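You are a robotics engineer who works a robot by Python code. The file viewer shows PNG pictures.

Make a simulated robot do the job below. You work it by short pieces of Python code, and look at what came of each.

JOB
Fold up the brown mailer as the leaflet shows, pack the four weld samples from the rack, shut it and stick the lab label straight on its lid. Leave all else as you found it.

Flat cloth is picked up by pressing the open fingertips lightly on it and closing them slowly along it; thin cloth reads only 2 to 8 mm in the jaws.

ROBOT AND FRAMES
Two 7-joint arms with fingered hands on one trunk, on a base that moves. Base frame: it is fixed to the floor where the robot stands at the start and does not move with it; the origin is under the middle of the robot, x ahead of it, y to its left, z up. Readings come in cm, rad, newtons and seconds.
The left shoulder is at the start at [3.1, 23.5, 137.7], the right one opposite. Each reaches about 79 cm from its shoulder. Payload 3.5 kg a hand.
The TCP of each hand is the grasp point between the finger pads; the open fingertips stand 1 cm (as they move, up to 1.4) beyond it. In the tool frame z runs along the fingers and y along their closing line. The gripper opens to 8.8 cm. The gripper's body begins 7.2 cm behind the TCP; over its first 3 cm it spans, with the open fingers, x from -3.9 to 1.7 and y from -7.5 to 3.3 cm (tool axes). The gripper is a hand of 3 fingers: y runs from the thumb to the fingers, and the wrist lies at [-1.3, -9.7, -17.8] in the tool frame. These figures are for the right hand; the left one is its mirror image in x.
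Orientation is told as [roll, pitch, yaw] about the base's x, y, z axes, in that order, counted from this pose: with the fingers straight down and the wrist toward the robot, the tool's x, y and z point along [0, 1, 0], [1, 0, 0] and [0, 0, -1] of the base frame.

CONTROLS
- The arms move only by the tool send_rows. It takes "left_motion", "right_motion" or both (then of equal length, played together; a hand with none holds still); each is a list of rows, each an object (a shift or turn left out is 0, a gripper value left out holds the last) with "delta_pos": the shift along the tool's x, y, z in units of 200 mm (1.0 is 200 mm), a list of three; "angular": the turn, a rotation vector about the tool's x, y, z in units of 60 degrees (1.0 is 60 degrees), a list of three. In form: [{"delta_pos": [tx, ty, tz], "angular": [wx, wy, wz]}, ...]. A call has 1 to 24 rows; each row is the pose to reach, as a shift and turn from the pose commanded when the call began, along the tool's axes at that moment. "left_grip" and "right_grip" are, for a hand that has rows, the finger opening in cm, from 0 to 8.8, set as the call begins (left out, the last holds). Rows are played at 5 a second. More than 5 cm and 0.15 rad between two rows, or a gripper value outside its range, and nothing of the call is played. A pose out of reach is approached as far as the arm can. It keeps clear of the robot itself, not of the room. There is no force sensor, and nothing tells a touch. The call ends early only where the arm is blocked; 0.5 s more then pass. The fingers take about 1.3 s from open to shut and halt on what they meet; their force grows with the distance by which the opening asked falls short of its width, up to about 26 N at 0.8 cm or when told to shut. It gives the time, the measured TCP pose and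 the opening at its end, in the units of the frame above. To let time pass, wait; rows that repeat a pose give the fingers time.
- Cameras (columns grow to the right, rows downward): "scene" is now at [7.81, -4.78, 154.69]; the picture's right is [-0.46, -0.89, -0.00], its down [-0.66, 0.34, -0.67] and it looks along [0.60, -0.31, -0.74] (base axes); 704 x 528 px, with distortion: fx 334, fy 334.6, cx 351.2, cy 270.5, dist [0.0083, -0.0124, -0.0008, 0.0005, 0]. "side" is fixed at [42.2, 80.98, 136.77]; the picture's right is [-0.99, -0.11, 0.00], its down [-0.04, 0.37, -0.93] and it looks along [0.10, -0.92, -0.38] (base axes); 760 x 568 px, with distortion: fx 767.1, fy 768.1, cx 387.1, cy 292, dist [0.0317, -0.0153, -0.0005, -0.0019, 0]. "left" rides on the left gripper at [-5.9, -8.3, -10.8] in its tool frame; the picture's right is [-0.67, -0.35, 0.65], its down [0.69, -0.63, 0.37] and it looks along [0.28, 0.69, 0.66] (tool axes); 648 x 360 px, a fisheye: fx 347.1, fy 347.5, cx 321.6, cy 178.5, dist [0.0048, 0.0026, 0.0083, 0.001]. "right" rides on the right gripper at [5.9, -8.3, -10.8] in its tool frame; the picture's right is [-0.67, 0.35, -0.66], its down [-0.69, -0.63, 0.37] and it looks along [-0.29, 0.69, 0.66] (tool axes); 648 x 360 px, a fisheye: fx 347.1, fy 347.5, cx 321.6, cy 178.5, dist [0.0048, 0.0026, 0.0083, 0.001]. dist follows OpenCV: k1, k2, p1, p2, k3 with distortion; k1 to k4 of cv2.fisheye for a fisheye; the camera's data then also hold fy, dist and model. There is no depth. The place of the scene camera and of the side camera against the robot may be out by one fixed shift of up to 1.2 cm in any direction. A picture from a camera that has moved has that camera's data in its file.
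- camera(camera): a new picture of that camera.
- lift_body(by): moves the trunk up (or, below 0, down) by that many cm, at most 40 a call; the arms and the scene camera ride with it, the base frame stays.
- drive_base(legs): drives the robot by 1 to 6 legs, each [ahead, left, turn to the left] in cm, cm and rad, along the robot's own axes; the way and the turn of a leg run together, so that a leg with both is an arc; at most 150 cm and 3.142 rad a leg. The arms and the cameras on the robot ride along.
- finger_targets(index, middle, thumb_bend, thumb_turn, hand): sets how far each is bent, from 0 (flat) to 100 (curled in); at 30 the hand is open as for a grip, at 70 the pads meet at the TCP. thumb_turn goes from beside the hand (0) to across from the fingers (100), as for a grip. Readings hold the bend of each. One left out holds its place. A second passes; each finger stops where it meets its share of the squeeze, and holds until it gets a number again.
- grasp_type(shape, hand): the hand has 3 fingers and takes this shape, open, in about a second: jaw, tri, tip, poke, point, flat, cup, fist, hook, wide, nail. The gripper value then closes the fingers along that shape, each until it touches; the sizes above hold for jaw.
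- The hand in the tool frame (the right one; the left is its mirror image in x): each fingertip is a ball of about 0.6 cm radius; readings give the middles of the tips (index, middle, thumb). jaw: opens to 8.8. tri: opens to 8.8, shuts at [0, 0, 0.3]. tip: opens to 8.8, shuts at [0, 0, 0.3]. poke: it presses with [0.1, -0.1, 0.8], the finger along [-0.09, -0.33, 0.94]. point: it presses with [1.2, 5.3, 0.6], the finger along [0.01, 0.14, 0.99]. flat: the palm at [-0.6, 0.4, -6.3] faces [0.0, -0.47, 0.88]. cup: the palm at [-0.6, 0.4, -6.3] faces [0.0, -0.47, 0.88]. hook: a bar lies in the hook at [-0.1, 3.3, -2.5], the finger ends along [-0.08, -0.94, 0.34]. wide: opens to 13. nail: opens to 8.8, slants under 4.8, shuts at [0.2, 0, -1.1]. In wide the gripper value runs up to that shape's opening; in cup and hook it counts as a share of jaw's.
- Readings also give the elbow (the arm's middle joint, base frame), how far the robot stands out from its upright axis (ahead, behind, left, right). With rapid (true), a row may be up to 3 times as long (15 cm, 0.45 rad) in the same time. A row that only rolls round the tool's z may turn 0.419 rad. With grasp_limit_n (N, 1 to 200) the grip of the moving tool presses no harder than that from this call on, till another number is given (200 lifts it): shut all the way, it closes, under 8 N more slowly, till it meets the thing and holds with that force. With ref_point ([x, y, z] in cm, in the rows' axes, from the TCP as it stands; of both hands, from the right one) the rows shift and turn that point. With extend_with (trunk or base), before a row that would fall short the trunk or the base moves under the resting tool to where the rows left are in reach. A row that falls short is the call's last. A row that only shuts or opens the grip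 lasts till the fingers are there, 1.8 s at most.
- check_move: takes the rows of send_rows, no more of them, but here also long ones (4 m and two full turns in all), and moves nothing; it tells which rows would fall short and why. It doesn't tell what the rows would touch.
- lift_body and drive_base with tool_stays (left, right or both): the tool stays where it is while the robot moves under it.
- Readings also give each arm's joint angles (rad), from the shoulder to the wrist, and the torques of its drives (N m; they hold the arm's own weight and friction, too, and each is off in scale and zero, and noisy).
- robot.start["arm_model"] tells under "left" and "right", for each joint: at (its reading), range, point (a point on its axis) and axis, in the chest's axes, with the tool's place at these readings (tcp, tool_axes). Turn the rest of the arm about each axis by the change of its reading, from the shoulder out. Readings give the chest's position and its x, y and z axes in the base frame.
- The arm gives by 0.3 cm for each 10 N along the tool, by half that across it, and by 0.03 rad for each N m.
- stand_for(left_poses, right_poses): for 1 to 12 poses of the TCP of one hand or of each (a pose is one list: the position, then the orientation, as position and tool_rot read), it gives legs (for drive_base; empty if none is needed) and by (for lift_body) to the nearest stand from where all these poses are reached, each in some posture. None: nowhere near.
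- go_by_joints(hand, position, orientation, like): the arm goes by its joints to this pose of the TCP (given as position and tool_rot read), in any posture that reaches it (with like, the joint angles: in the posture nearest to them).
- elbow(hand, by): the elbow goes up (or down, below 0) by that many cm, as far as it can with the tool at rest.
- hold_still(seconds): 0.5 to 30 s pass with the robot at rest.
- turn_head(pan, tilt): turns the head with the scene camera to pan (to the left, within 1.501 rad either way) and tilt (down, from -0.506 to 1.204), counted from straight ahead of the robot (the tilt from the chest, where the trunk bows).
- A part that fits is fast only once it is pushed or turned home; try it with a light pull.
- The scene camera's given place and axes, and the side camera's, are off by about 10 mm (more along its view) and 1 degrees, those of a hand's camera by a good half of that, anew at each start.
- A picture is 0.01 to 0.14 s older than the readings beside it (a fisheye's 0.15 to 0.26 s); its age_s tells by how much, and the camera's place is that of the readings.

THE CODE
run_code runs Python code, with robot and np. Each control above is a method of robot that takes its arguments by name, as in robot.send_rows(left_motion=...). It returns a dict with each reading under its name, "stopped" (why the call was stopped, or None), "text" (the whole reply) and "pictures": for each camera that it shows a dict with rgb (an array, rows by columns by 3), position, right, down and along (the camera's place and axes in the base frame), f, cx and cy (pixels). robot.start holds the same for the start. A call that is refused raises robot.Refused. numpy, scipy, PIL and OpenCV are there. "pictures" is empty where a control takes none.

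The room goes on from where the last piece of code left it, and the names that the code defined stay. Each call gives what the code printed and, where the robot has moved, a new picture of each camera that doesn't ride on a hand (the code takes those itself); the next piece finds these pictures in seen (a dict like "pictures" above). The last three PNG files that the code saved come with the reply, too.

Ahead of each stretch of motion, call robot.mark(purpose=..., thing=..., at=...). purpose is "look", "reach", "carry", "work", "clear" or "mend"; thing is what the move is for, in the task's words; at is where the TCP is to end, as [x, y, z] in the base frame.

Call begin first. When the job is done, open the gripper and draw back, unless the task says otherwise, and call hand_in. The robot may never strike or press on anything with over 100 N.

Request:
begin()

```text
The code runs in /workdir/runs/start0.
clock: 0.0
left_position: [45.97, -8.43, 117.85]
left_tool_rot: [0.003, -0.001, 0.001]
left_gripper_width: 8.76
left_shape: jaw
left_bend: [30.0, 30.0, 30.0, 97.0]
left_fingertips: [[-0.53, 4.94, 0.22], [0.89, 4.93, 0.23], [0.02, -5.01, 0.14]]
left_joint angles: [1.562, 0.328, -1.328, 1.599, 1.504, -1.845, 2.189]
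left_joint torques: [13.39, 4.24, 5.41, -0.34, -0.54, -0.1, -0.03]
left_elbow: [33.36, 21.4, 137.43]
right_position: [10.8, -57.16, 105.76]
right_tool_rot: [0.001, 0.003, 0.0]
right_gripper_width: 8.74
right_shape: jaw
right_bend: [30.0, 30.0, 30.0, 97.0]
right_fingertips: [[0.5, 4.93, 0.18], [-0.85, 5.0, 0.34], [0.03, -5.05, 0.11]]
right_joint angles: [-0.904, 0.618, 0.909, 1.995, 1.836, -1.347, -0.265]
right_joint torques: [-4.12, 5.76, 3.84, 2.06, 0.18, 0.23, 0.01]
right_elbow: [-21.21, -40.41, 122.33]
trunk travel left (down, up): [-43.0, 2.4]
robot x, y, heading: [0.43, -0.48, 0.003]
stands out: [52.3, 28.6, 30.2, 63.9]
chest position: [-2.88, -0.36, 135.69]
chest axes: [[1.0, 0.0, -0.0026], [0.0, 1.0, 0.0018], [0.0026, -0.0018, 1.0]]
head pan, tilt: [-0.48, 0.831]
at 0 s; pictures: scene, side
```

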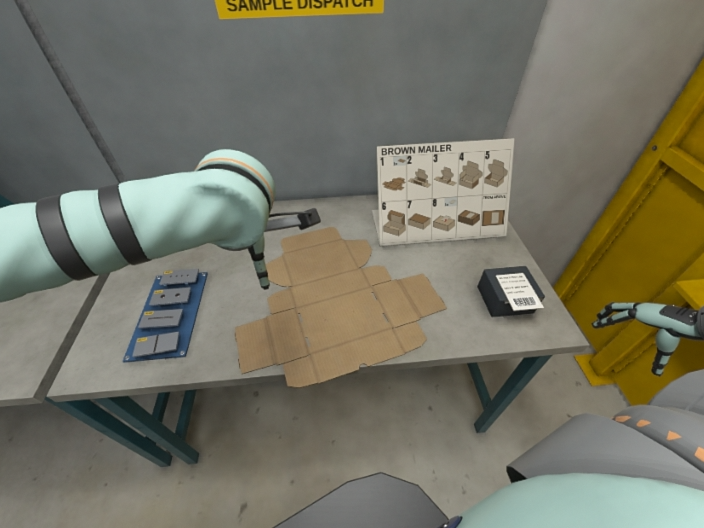

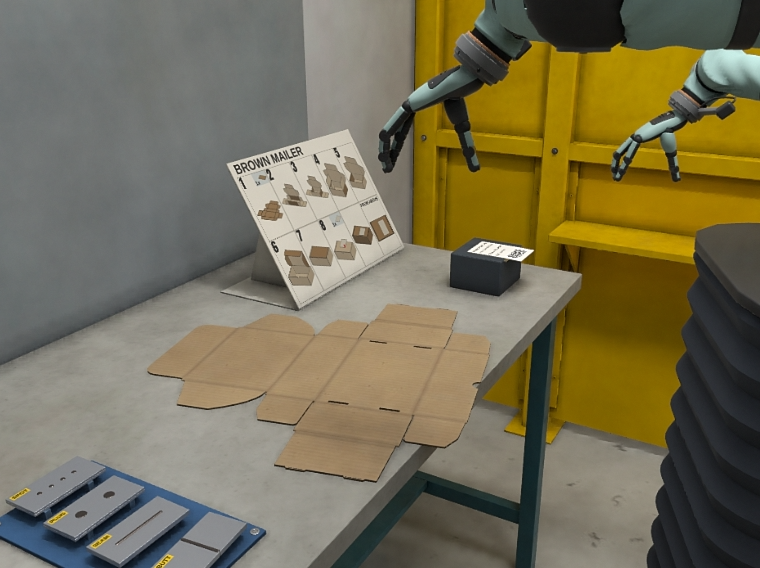

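```python
import cv2, os, json
from PIL import Image
print(robot.start.keys())
for k,v in robot.start.items():
    if k not in ('pictures','text'): print(k, v)
for k,v in robot.start['pictures'].items():
    print(k, {a:(b if a!='rgb' else b.shape) for a,b in v.items()})
def save(img,name,crop=None,s=1):
    if crop is not None:
        x0,y0,x1,y1=crop; img=img[y0:y1,x0:x1]
    if s!=1: img=cv2.resize(img,None,fx=s,fy=s,interpolation=cv2.INTER_CUBIC)
    Image.fromarray(img).save(name)
P=robot.start['pictures']
save(P['scene']['rgb'],'a.png',(365,125,530,255),7)
save(P['side']['rgb'],'b.png',(215,120,415,320),6)
L=robot.camera(camera='left'); R=robot.camera(camera='right')
save(np.vstack([L['pictures']['left']['rgb'],R['pictures']['right']['rgb']]),'c.png',None,1.5)
print(L['text'])
```

```text
dict_keys(['stopped', 'text', 'clock', 'left_position', 'left_tool_rot', 'left_gripper_width', 'left_shape', 'left_bend', 'left_fingertips', 'left_joint angles', 'left_joint torques', 'left_elbow', 'right_position', 'right_tool_rot', 'right_gripper_width', 'right_shape', 'right_bend', 'right_fingertips', 'right_joint angles', 'right_joint torques', 'right_elbow', 'trunk travel left (down, up)', 'robot x, y, heading', 'stands out', 'chest position', 'chest axes', 'head pan, tilt', 'pictures', 'arm_model'])
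stopped None
clock 0.0
left_position [45.97, -8.43, 117.85]
left_tool_rot [0.003, -0.001, 0.001]
left_gripper_width 8.76
left_shape jaw
left_bend [30.0, 30.0, 30.0, 97.0]
left_fingertips [[-0.53, 4.94, 0.22], [0.89, 4.93, 0.23], [0.02, -5.01, 0.14]]
left_joint angles [1.562, 0.328, -1.328, 1.599, 1.504, -1.845, 2.189]
left_joint torques [13.39, 4.24, 5.41, -0.34, -0.54, -0.1, -0.03]
left_elbow [33.36, 21.4, 137.43]
right_position [10.8, -57.16, 105.76]
right_tool_rot [0.001, 0.003, 0.0]
right_gripper_width 8.74
right_shape jaw
right_bend [30.0, 30.0, 30.0, 97.0]
right_fingertips [[0.5, 4.93, 0.18], [-0.85, 5.0, 0.34], [0.03, -5.05, 0.11]]
right_joint angles [-0.904, 0.618, 0.909, 1.995, 1.836, -1.347, -0.265]
right_joint torques [-4.12, 5.76, 3.84, 2.06, 0.18, 0.23, 0.01]
right_elbow [-21.21, -40.41, 122.33]
trunk travel left (down, up) [-43.0, 2.4]
robot x, y, heading [0.43, -0.48, 0.003]
stands out [52.3, 28.6, 30.2, 63.9]
chest position [-2.88, -0.36, 135.69]
chest axes [[1.0, 0.0, -0.0026], [0.0, 1.0, 0.0018], [0.0026, -0.0018, 1.0]]
head pan, tilt [-0.48, 0.831]
arm_model {'left': {'at': [1.56155, 0.32777, -1.32802, 1.5982, 1.5036, -1.84534, 2.18899], 'range': [[-1.15192, 2.96706], [-0.40143, 2.56563], [-2.56563, 2.56563], [0.03491, 2.51327], [-2.86234, 2.86234], [-2.86234, 2.86234], [-3.00197, 3.00197]], 'point': [[3.94, 17.55, 0.09], [5.93, 23.71, 1.96], [14.96, 23.97, 1.96], [36.12, 21.7, 1.79], [39.02, 12.57, 1.28], [39.06, -6.83, 0.2], [42.38, -6.84, -4.18]], 'axis': [[0.0001, -0.9559, -0.2938], [0.0088, -0.2938, 0.9558], [-0.9996, -0.0292, 0.0003], [-0.0019, 0.0555, -0.9985], [-0.0017, 0.9985, 0.0555], [-0.865, 0.501, -0.0287], [-0.6038, 0.0016, 0.7972]], 'slides': [False, False, False, False, False, False, False], 'tcp': [48.79, -8.14, -17.55], 'tool_axes': [[-0.0009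, 1.0, -0.0027], [1.0, 0.0009, 0.0025], [0.0025, -0.0027, -1.0]]}, 'right': {'at': [-0.90408, 0.6182, 0.90897, 1.99474, 1.83609, -1.34792, -0.26494], 'range': [[-1.15192, 2.96706], [-0.40143, 2.56563], [-2.56563, 2.56563], [0.03491, 2.51327], [-2.86234, 2.86234], [-2.86234, 2.86234], [-3.00197, 3.00197]], 'point': [[3.94, -17.05, 0.15], [2.38, -23.57, 0.89], [-4.37, -27.84, -3.34], [-18.44, -40.17, -13.48], [-12.13, -47.38, -13.83], [4.01, -58.02, -11.73], [7.33, -58.03, -16.11]], 'axis': [[-0.0001, -0.9548, 0.2973], [-0.6187, 0.2336, 0.7501], [-0.7463, -0.4732, -0.4681], [-0.3371, -0.3377, 0.8788], [0.8301, -0.547, 0.1082], [0.1205, -0.837, -0.5338], [0.6035, -0.0022, -0.7974]], 'slides': [False, False, False, False, False, False, False], 'tcp': [13.74, -56.79, -29.49], 'tool_axes': [[0.0006, 1.0, -0.0023], [1.0, -0.0006, 0.0021], [0.0021, -0.0023, -1.0]]}}
scene {'position': array([  7.81,  -4.78, 154.69]), 'right': array([-4.617e-01, -8.870e-01, -4.000e-04]), 'down': array([-0.6567,  0.3421, -0.6721]), 'along': array([ 0.5963, -0.31  , -0.7405]), 'f': 334.0, 'cx': 351.2, 'cy': 270.5, 'fy': 334.6, 'dist': array([ 0.0083, -0.0124, -0.0008,  0.0005,  0.    ]), 'model': 'radial', 'age_s': 0.04, 'rgb': (528, 704, 3)}
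right {'position': array([  2.52, -51.35, 116.64]), 'right': array([ 0.3469, -0.6722,  0.6541]), 'down': array([-0.63  , -0.6837, -0.3684]), 'along': array([ 0.6948, -0.2844, -0.6606]), 'f': 347.1, 'cx': 321.6, 'cy': 178.5, 'fy': 347.5, 'dist': array([0.0048, 0.0026, 0.0083, 0.001 ]), 'model': 'fisheye', 'age_s': 0.256, 'rgb': (360, 648, 3)}
left {'position': array([ 37.63, -14.37, 128.66]), 'right': array([-0.3485, -0.67  , -0.6555]), 'down': array([-0.6298,  0.6853, -0.3656]), 'along': array([ 0.6942,  0.2854, -0.6607]), 'f': 347.1, 'cx': 321.6, 'cy': 178.5, 'fy': 347.5, 'dist': array([0.0048, 0.0026, 0.0083, 0.001 ]), 'model': 'fisheye', 'age_s': 0.193, 'rgb': (360, 648, 3)}
side {'position': array([ 42.2 ,  80.98, 136.77]), 'right': array([-0.9941, -0.1087,  0.    ]), 'down': array([-0.0409,  0.3737, -0.9267]), 'along': array([ 0.1008, -0.9212, -0.3759]), 'f': 767.1, 'cx': 387.1, 'cy': 292.0, 'fy': 768.1, 'dist': array([ 0.0317, -0.0153, -0.0005, -0.0019,  0.    ]), 'model': 'radial', 'age_s': 0.092, 'rgb': (568, 760, 3)}
taken
at 0 s; pictures: a.png, b.png, c.png
```

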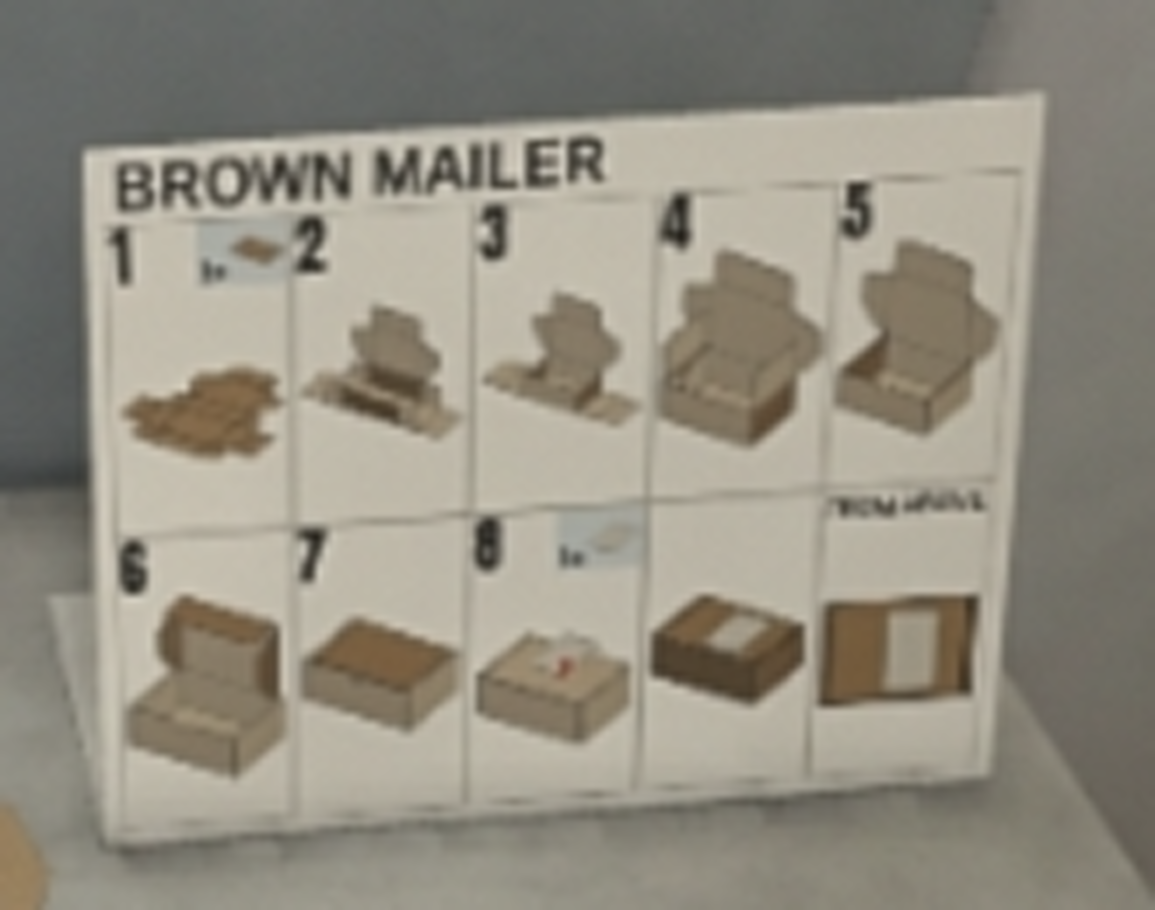

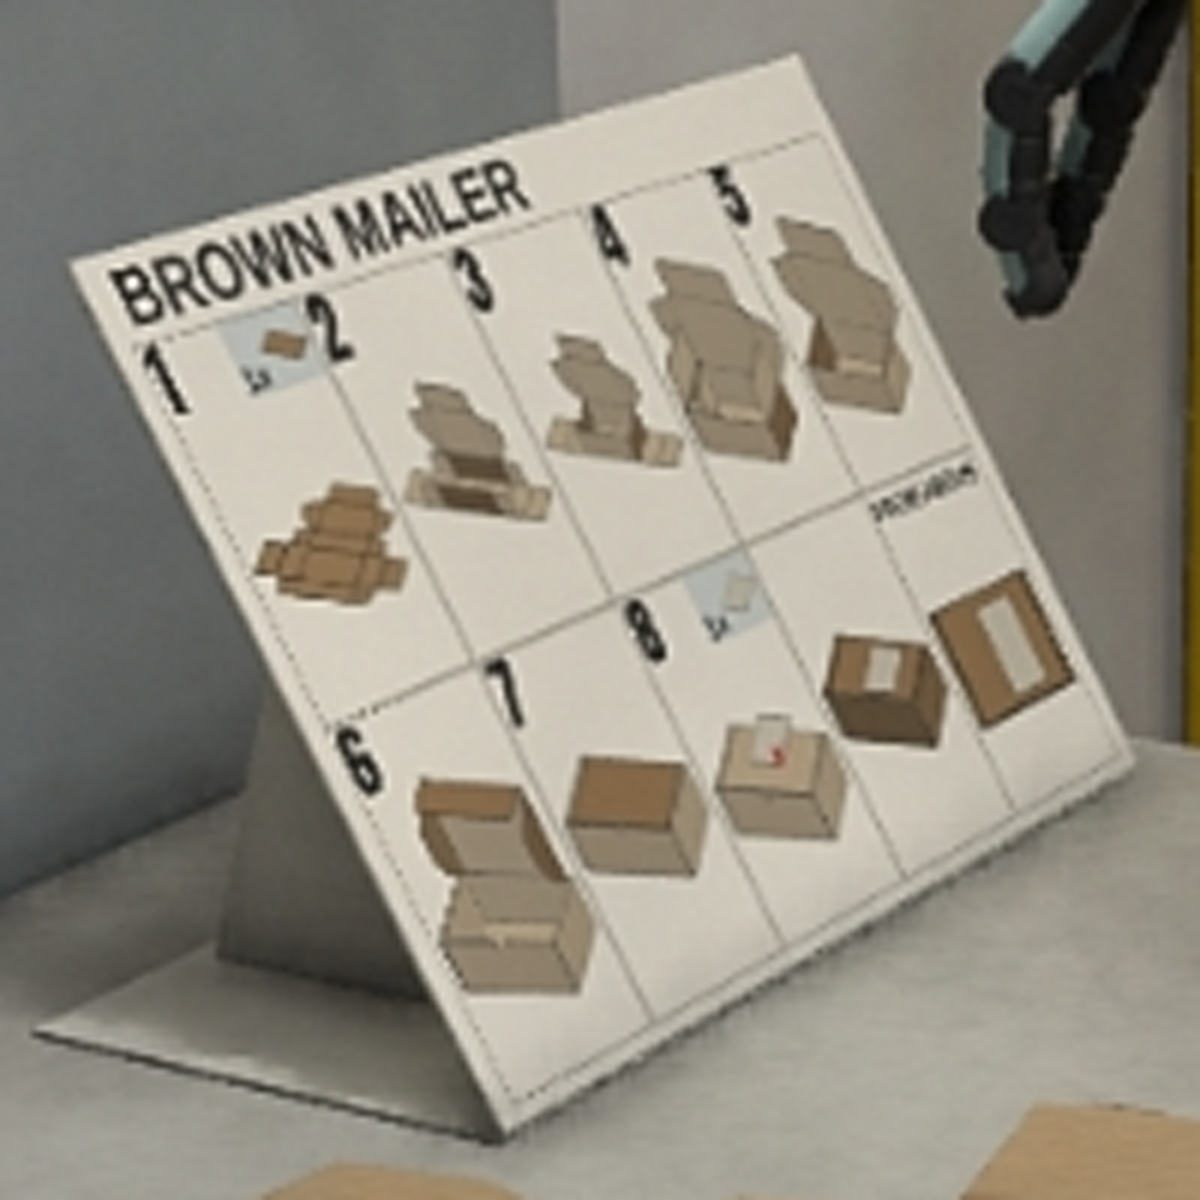

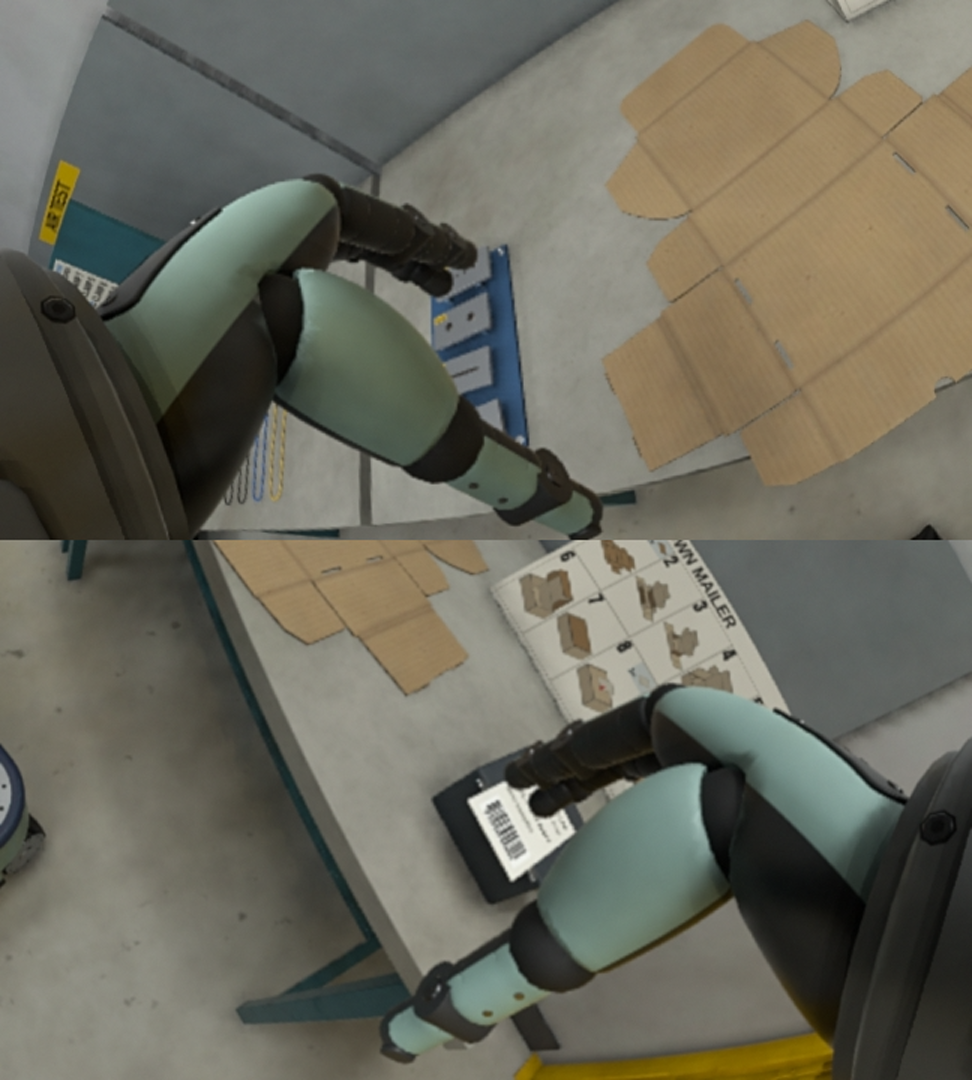

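```python
save(P['scene']['rgb'],'a.png',(220,215,460,400),5)
save(P['side']['rgb'],'b.png',(135,290,505,495),4)
save(P['left']['rgb'],'c.png',(380,0,648,340),4)
```

```text
at 0 s; pictures: a.png, b.png, c.png
```

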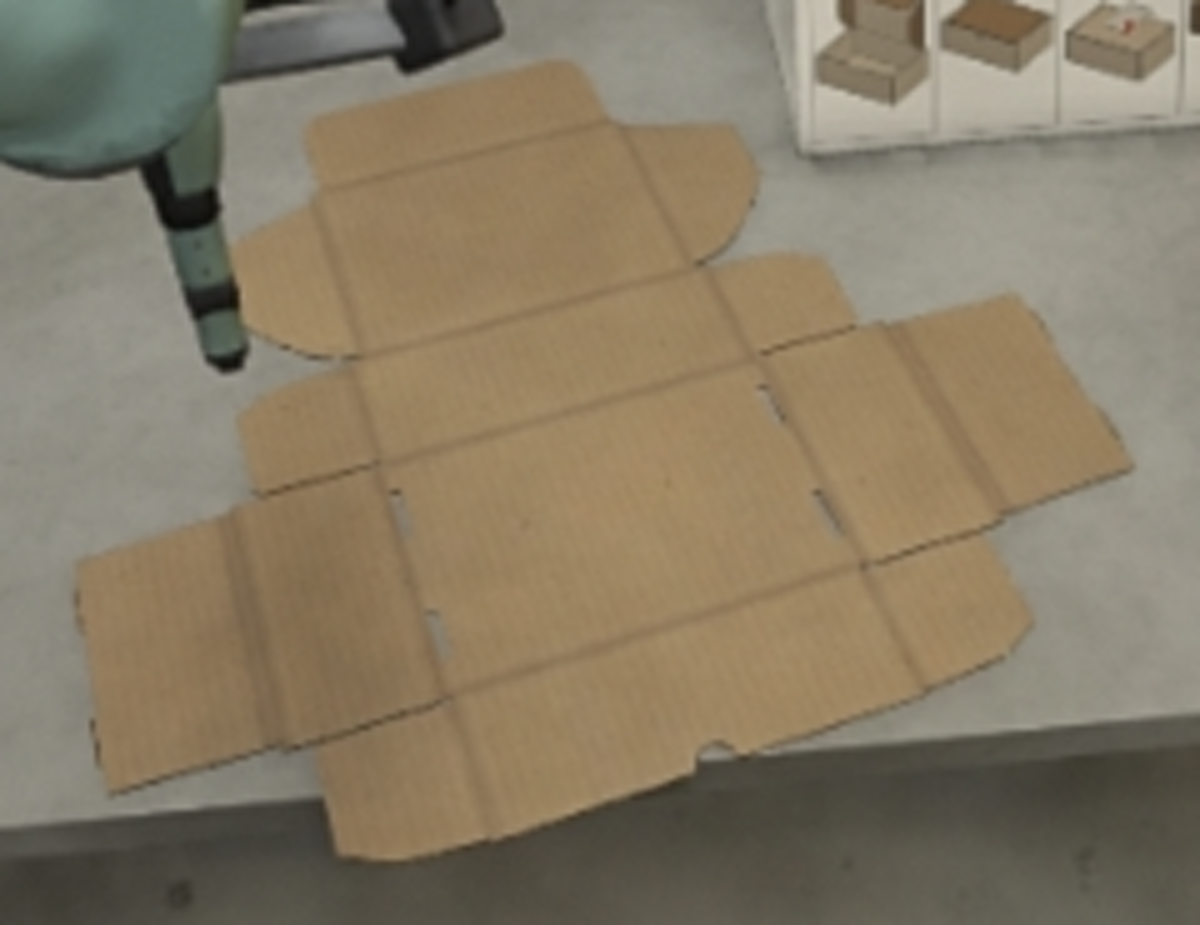

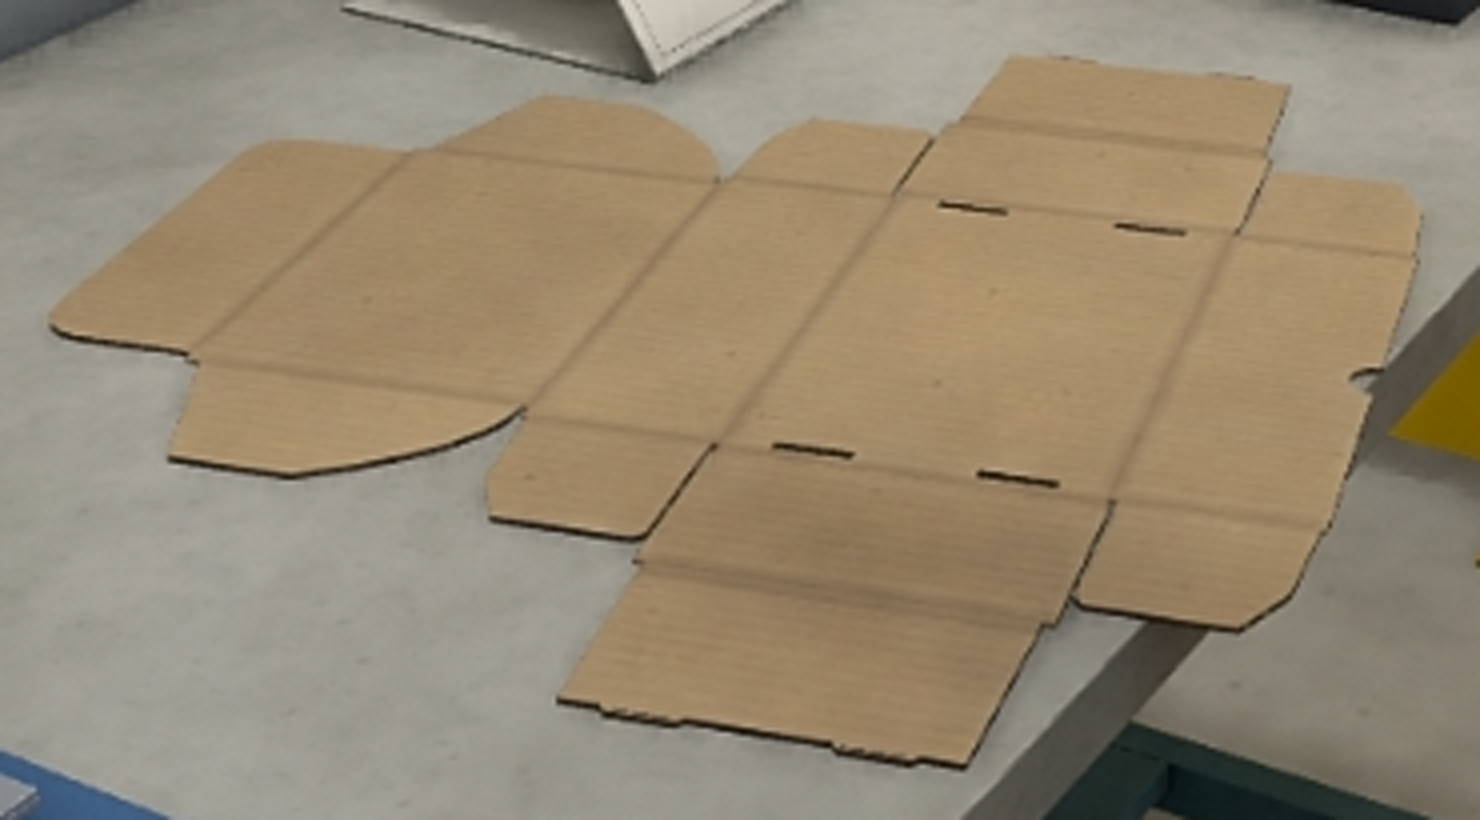

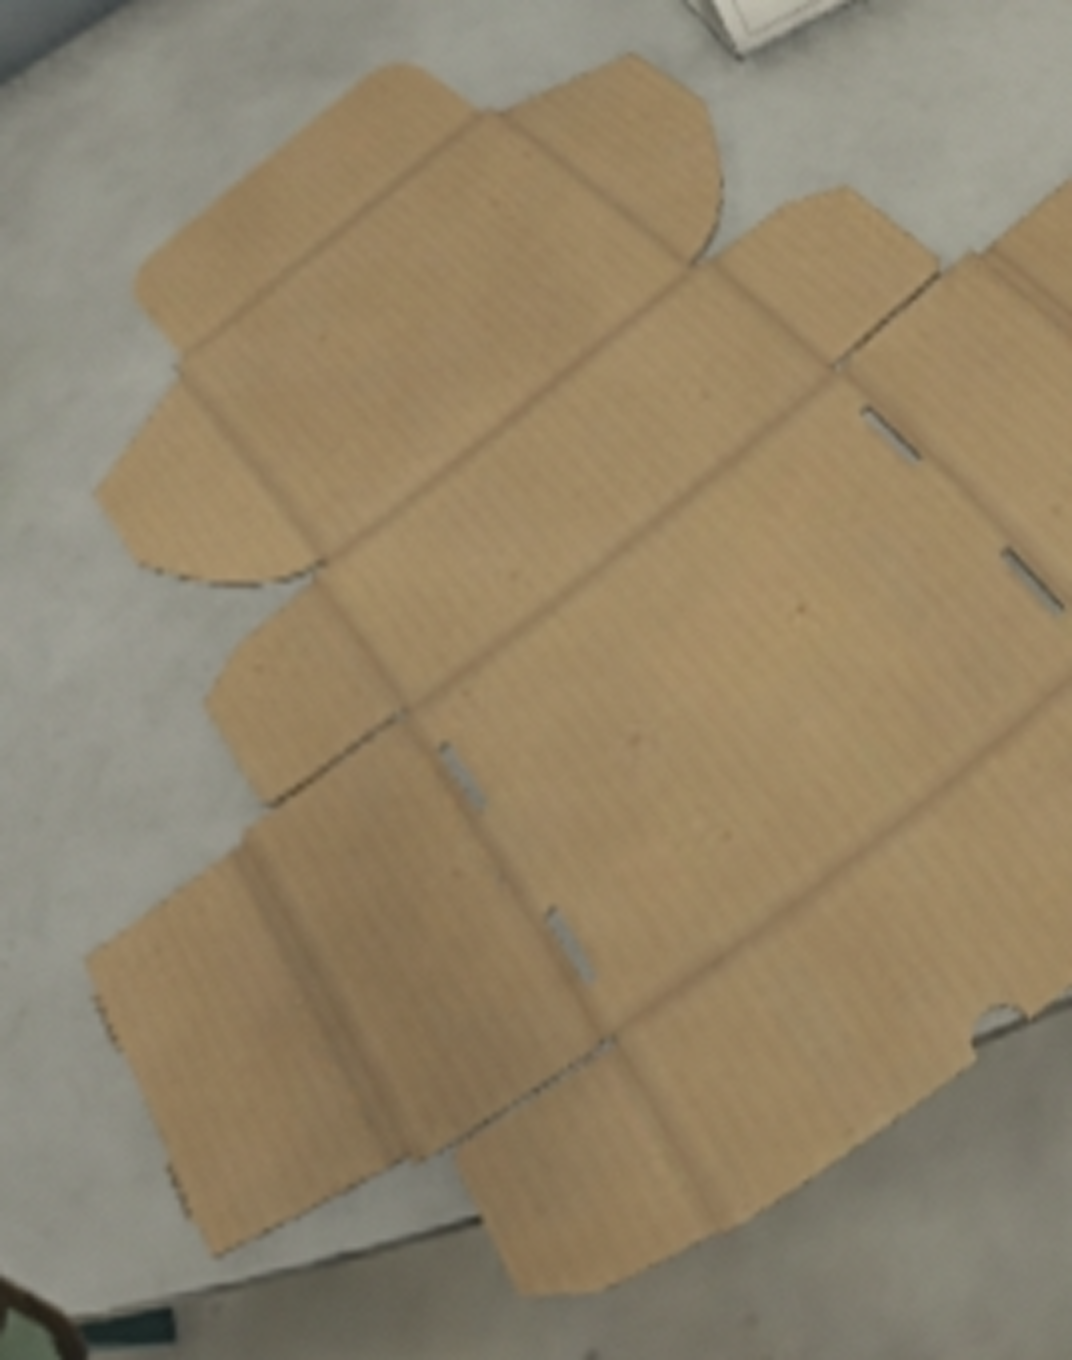

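```python
from scipy.spatial.transform import Rotation as Rot
from scipy.optimize import least_squares
np.set_printoptions(precision=2,suppress=True,linewidth=160)
def camR(c): 
    M=np.array([c['right'],c['down'],c['along']]).T
    u,s,vt=np.linalg.svd(M); return u@vt
def Kof(c): return np.array([[c['f'],0,c['cx']],[0,c['fy'],c['cy']],[0,0,1.]])
def proj(c,X):
    X=np.atleast_2d(np.array(X,float)); Y=(X-c['position'])@camR(c)
    if c['model']=='fisheye':
        r=np.hypot(Y[:,0],Y[:,1]); th=np.arctan2(r,Y[:,2]); k=c['dist']
        td=th*(1+k[0]*th**2+k[1]*th**4+k[2]*th**6+k[3]*th**8)
        s=td/np.maximum(r,1e-9)
        return np.c_[c['f']*Y[:,0]*s+c['cx'],c['fy']*Y[:,1]*s+c['cy']]
    x=Y[:,0]/Y[:,2]; y=Y[:,1]/Y[:,2]; k1,k2,p1,p2,k3=c['dist']; r2=x*x+y*y
    d=1+k1*r2+k2*r2**2+k3*r2**3
    xd=x*d+2*p1*x*y+p2*(r2+2*x*x); yd=y*d+p1*(r2+2*y*y)+2*p2*x*y
    return np.c_[c['f']*xd+c['cx'],c['fy']*yd+c['cy']]
def ray(c,uv):
    uv=np.atleast_2d(np.array(uv,float)).reshape(-1,1,2)
    if c['model']=='fisheye':
        x=(uv[:,0,0]-c['cx'])/c['f']; y=(uv[:,0,1]-c['cy'])/c['fy']; td=np.hypot(x,y); th=td.copy(); k=c['dist']
        for i in range(20): th=td/(1+k[0]*th**2+k[1]*th**4+k[2]*th**6+k[3]*th**8)
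        d=np.c_[x/td*np.sin(th),y/td*np.sin(th),np.cos(th)]
    else:
        n=cv2.undistortPoints(uv,Kof(c),np.array(c['dist'])).reshape(-1,2); d=np.c_[n,np.ones(len(n))]
    d=d@camR(c).T
    return d/np.linalg.norm(d,axis=1,keepdims=True)
def onz(c,uv,z):
    d=ray(c,uv); t=(z-c['position'][2])/d[:,2]; return c['position']+d*t[:,None]
def tri(obs):
    A=np.zeros((3,3)); b=np.zeros(3)
    for c,uv in obs:
        d=ray(c,uv)[0]; M=np.eye(3)-np.outer(d,d); A+=M; b+=M@c['position']
    X=np.linalg.solve(A,b)
    return X,[float(np.linalg.norm(np.cross(X-c['position'],ray(c,uv)[0]))) for c,uv in obs]
def un(p,o,s): return ((p[0]+.5)/s-.5+o[0],(p[1]+.5)/s-.5+o[1])
sc=lambda *p:un(p,(220,215),5); sd=lambda *p:un(p,(135,290),4); lf=lambda *p:un(p,(380,0),4)
obs={
'BL':dict(scene=sc(378,464),side=sd(717,443),left=lf(407,710)),
'BR':dict(scene=sc(757,353),side=sd(897,194),left=lf(836,367)),
'FL':dict(scene=sc(446,699),side=sd(1113,499),left=lf(613,1040)),
'FR':dict(scene=sc(864,567),side=sd(1238,234)),
'LidL':dict(scene=sc(358,357),side=sd(526,407),left=lf(326,562)),
'LidR':dict(scene=sc(698,265),side=sd(719,181),left=lf(693,264)),
'inLB':dict(scene=sc(77,562),side=sd(558,697),left=lf(86,960)),
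'inLF':dict(scene=sc(110,793),side=sd(967,764),left=lf(216,1255)),
'inRB':dict(scene=sc(1016,292),side=sd(1009,56)),
'inRF':dict(scene=sc(1134,466),side=sd(1290,85)),
'dustL':dict(side=sd(168,456),left=lf(94,492)),
'dustR':dict(scene=sc(733,124),side=sd(543,96),left=lf(632,53)),
'leafl':dict(scene=sc(803,155),side=sd(654,80),left=lf(740,57)),
'earFL':dict(scene=sc(338,853),side=sd(1241,628),left=lf(521,1294)),
}
for k,o in obs.items():
    X,e=tri([(P[c],uv) for c,uv in o.items()]); print(k,X,np.array(e))
```

```text
BL [ 63.81 -16.57  79.14] [0.36 0.06 0.34]
BR [ 60.52 -38.94  79.16] [0.24 0.33 0.21]
FL [ 48.79 -14.32  79.  ] [0.28 0.15 0.19]
FR [ 45.4  -36.62  79.  ] [0.11 0.11]
LidL [ 71.52 -18.41  79.19] [0.45 0.06 0.44]
LidR [ 68.45 -39.27  79.2 ] [0.17 0.3  0.3 ]
inLB [65.49 -0.04 79.07] [0.46 0.25 0.24]
inLF [51.97  1.9  78.91] [0.44 0.3  0.17]
inRB [ 57.37 -55.04  79.07] [0.33 0.33]
inRF [ 43.8  -53.3   78.93] [0.36 0.36]
dustL [ 83.78 -13.66  79.29] [0.24 0.24]
dustR [ 78.44 -47.45  79.37] [0.28 0.41 0.49]
leafl [ 73.75 -50.04  79.28] [0.26 0.4  0.43]
earFL [43.88 -6.7  78.93] [0.23 0.17 0.09]
at 0 s; pictures: none, as the robot has not moved
```

```python
def ortho(c,z,org,ang,ur,vr,ppc=10,grid=5):
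    # picture: right = -v(left) ; up = u(ahead)
    eu=np.array([np.cos(ang),np.sin(ang),0]); ev=np.array([-np.sin(ang),np.cos(ang),0])
    us=np.arange(ur[1],ur[0],-1/ppc); vs=np.arange(vr[1],vr[0],-1/ppc)
    U,V=np.meshgrid(us,vs,indexing='ij')
    X=np.array([org[0],org[1],z])+U[...,None]*eu+V[...,None]*ev
    uv=proj(c,X.reshape(-1,3)).reshape(U.shape+(2,)).astype(np.float32)
    behind=((X-c['position'])@c['along'])<0
    uv[behind]=-1
    im=cv2.remap(c['rgb'],uv[...,0],uv[...,1],cv2.INTER_CUBIC)
    if grid:
        ov=im.copy()
        for u in np.arange(np.ceil(ur[0]/grid)*grid,ur[1],grid):
            y=int(round((ur[1]-u)*ppc)); cv2.line(ov,(0,y),(im.shape[1],y),(0,0,255),1); cv2.putText(im,'%g'%u,(2,y-2),0,.4,(255,255,0),1);cv2.putText(ov,'%g'%u,(2,y-2),0,.4,(255,255,0),1)
        for v in np.arange(np.ceil(vr[0]/grid)*grid,vr[1],grid):
            x=int(round((vr[1]-v)*ppc)); cv2.line(ov,(x,0),(x,im.shape[0]),(0,0,255),1); cv2.putText(im,'%g'%v,(x+2,12),0,.4,(255,255,0),1); cv2.putText(ov,'%g'%v,(x+2,12),0,.4,(255,255,0),1)
        im=cv2.addWeighted(im,.75,ov,.25,0)
    return im
save(ortho(P['scene'],79.1,(0,0),0,(10,115),(-95,45),9,10),'a.png')
ang0=np.arctan2(-16.57+14.32-38.94+36.62,63.81-48.79+60.52-45.4); org0=np.array([54.63,-26.61]); print(ang0)
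save(ortho(P['side'],79.1,org0,ang0,(-20,42),(-32,32),20,2),'b.png')
save(ortho(P['left'],79.1,org0,ang0,(-20,42),(-32,32),20,2),'c.png')
```

```text
-0.15047953930237803
at 0 s; pictures: a.png, b.png, c.png
```

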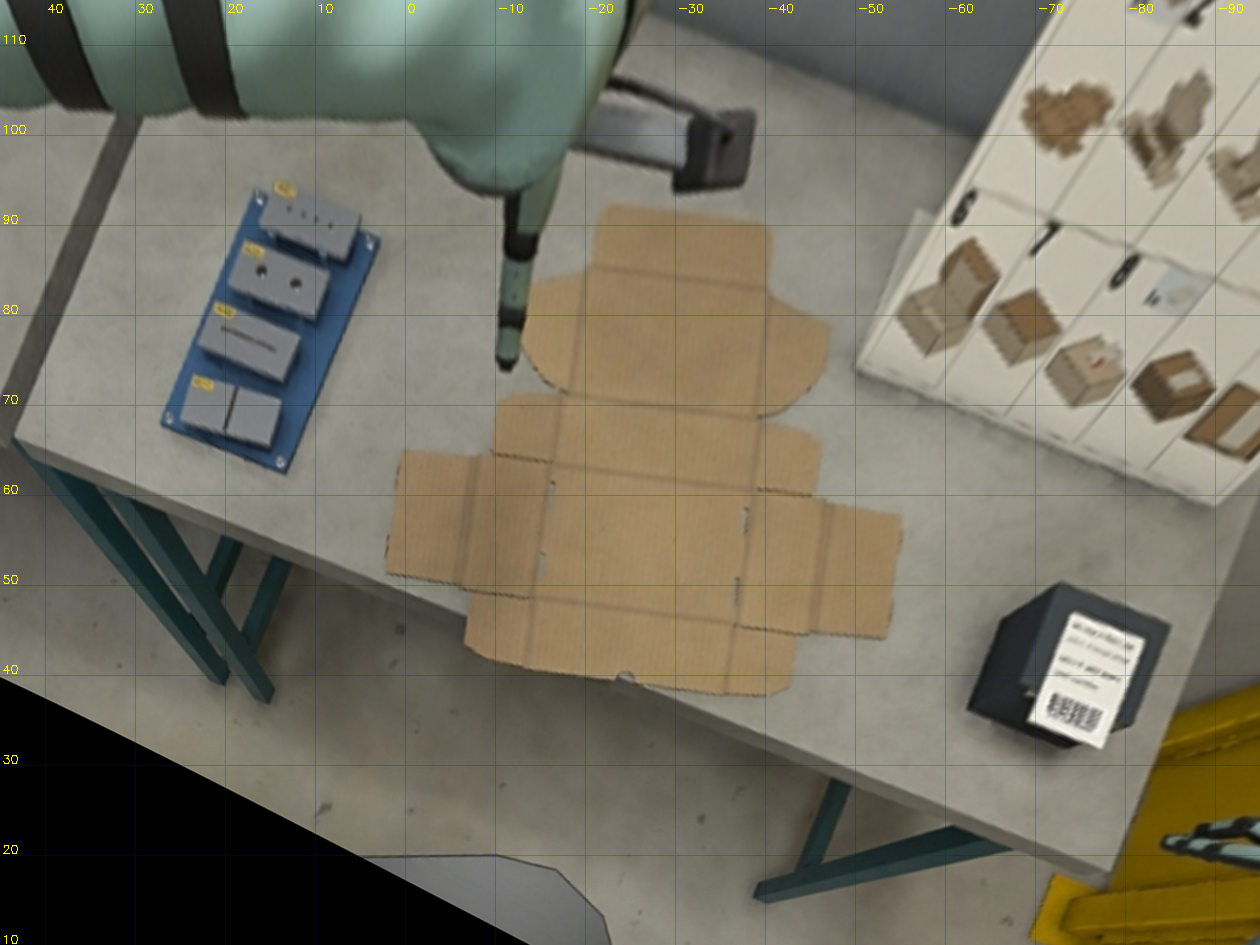

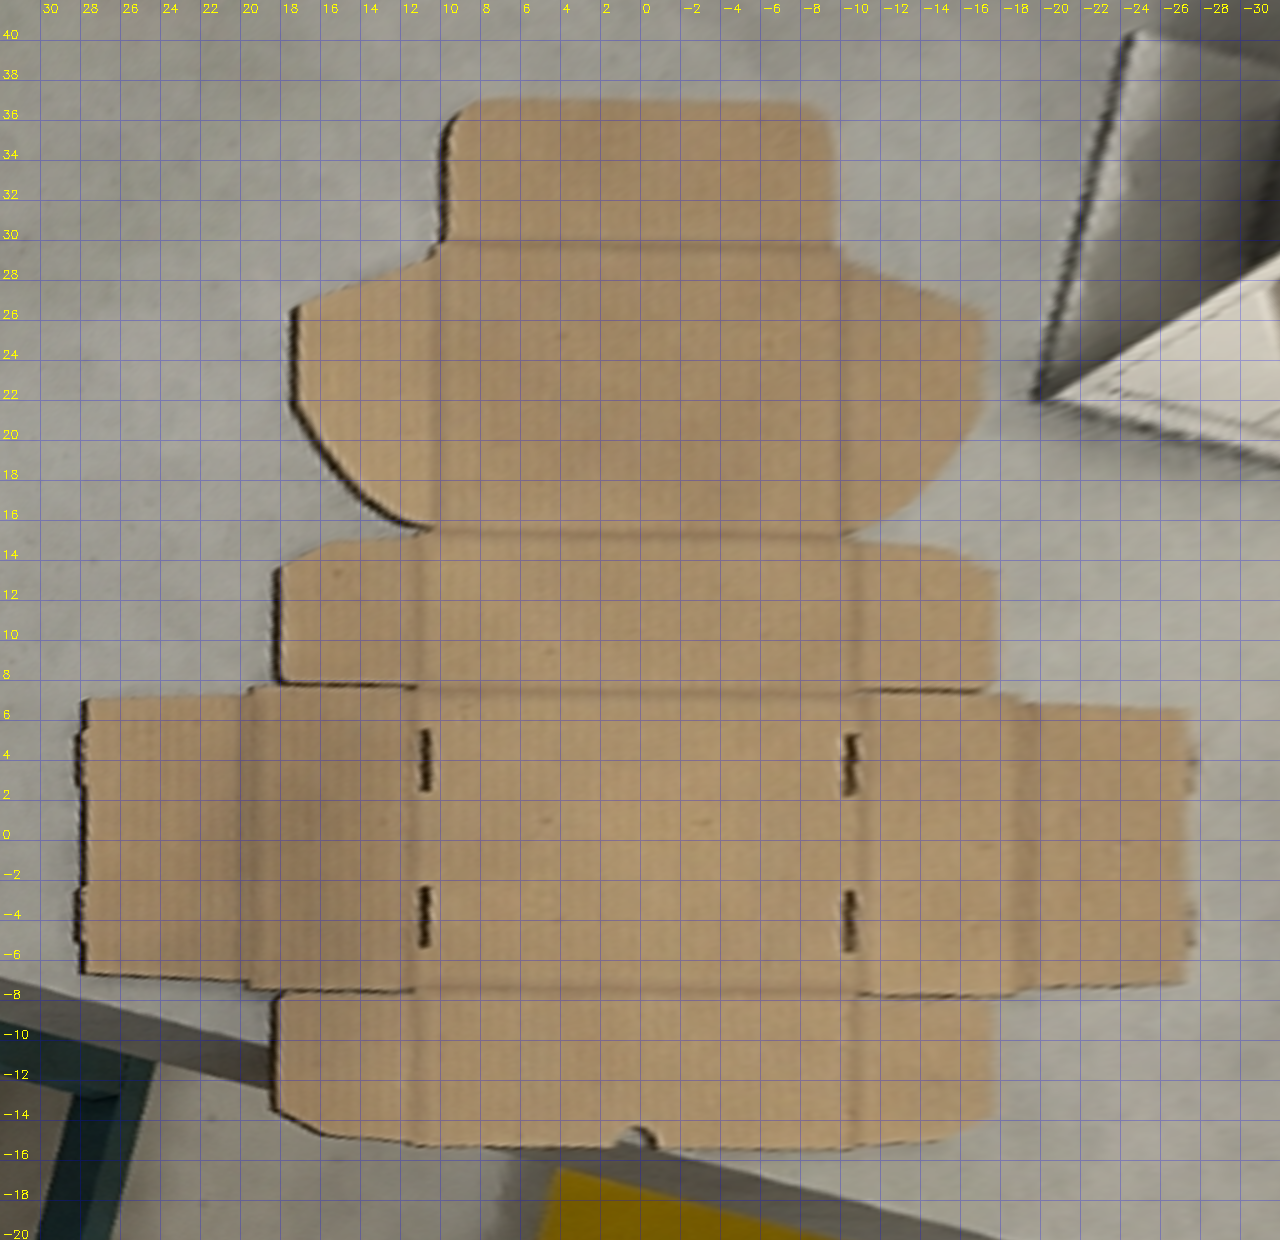

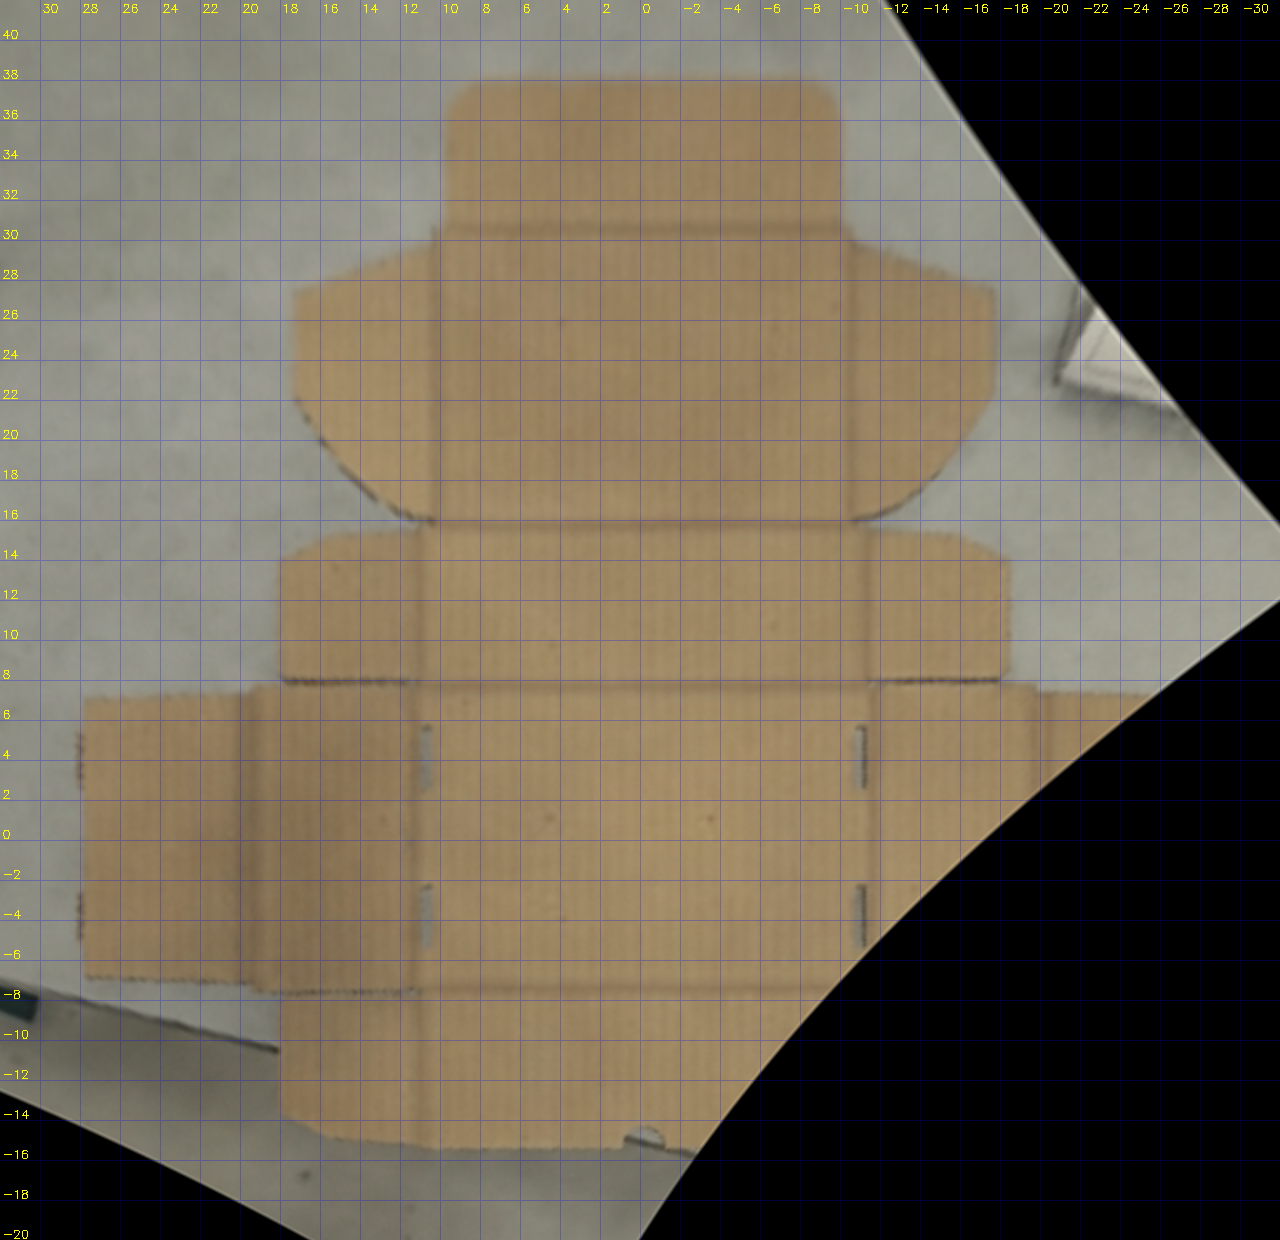

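```python
R0=np.array([[0,1,0],[1,0,0],[0,0,-1.]]).T
def rpy2R(r): return Rot.from_euler('xyz',r).as_matrix()@R0
def R2rpy(R): return Rot.from_matrix(R@R0.T).as_euler('xyz')
def pose(st,h): return np.array(st[h+'_position'],float), rpy2R(st[h+'_tool_rot'])
def tips(st,h):
    p,R=pose(st,h); return p+np.array(st[h+'_fingertips'])@R.T
def planeview(c,org,ex,ey,xr,yr,ppc=30,grid=1):
    xs=np.arange(xr[0],xr[1],1/ppc); ys=np.arange(yr[0],yr[1],1/ppc)
    Y,X=np.meshgrid(ys,xs,indexing='ij')
    W=np.array(org)+X[...,None]*np.array(ex)+Y[...,None]*np.array(ey)
    uv=proj(c,W.reshape(-1,3)).reshape(X.shape+(2,)).astype(np.float32)
    im=cv2.remap(c['rgb'],uv[...,0],uv[...,1],cv2.INTER_CUBIC); ov=im.copy()
    for x in np.arange(np.ceil(xr[0]/grid)*grid,xr[1],grid):
        i=int(round((x-xr[0])*ppc)); cv2.line(ov,(i,0),(i,im.shape[0]),(0,0,255),1)
        for q in (im,ov): cv2.putText(q,'%g'%x,(i+2,12),0,.4,(255,0,0),1)
    for y in np.arange(np.ceil(yr[0]/grid)*grid,yr[1],grid):
        i=int(round((y-yr[0])*ppc)); cv2.line(ov,(0,i),(im.shape[1],i),(0,0,255),1)
        for q in (im,ov): cv2.putText(q,'%g'%y,(2,i-2),0,.4,(255,0,0),1)
    return cv2.addWeighted(im,.75,ov,.25,0)
S0=robot.start
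p,R=pose(S0,'left')
save(planeview(P['side'],p,R[:,1],R[:,2],(-20,9),(-24,3),40,1),'a.png')
im=np.hstack([cv2.resize(P['side']['rgb'][445:568,0:275],None,fx=4,fy=4,interpolation=cv2.INTER_CUBIC)])
im2=cv2.resize(P['side']['rgb'][225:305,430:567],None,fx=8,fy=8,interpolation=cv2.INTER_CUBIC)
save(np.vstack([im[:,:1096],im2]),'b.png')
save(np.hstack([cv2.resize(P['left']['rgb'][120:360,200:420],None,fx=3.5,fy=3.5,interpolation=cv2.INTER_CUBIC),cv2.resize(P['right']['rgb'][120:360,230:450],None,fx=3.5,fy=3.5,interpolation=cv2.INTER_CUBIC)]),'c.png')
for h in('left','right'):
    for c in ('side','scene',h): print(h,c,proj(P[c],tips(S0,h)).ravel())
```

```text
left side [396.51 154.72 395.43 157.33 481.13 157.04]
left scene [251.88 240.78 243.3  243.62 267.73 283.26]
left left [301.86 166.56 284.65 185.28 378.77 347.31]
right side [620.61 170.46 618.8  169.62 678.61 170.56]
right scene [599.13 329.31 603.37 326.4  659.08 376.83]
right right [339.07 166.69 353.94 184.59 259.92 347.8 ]
at 0 s; pictures: a.png, b.png, c.png
```

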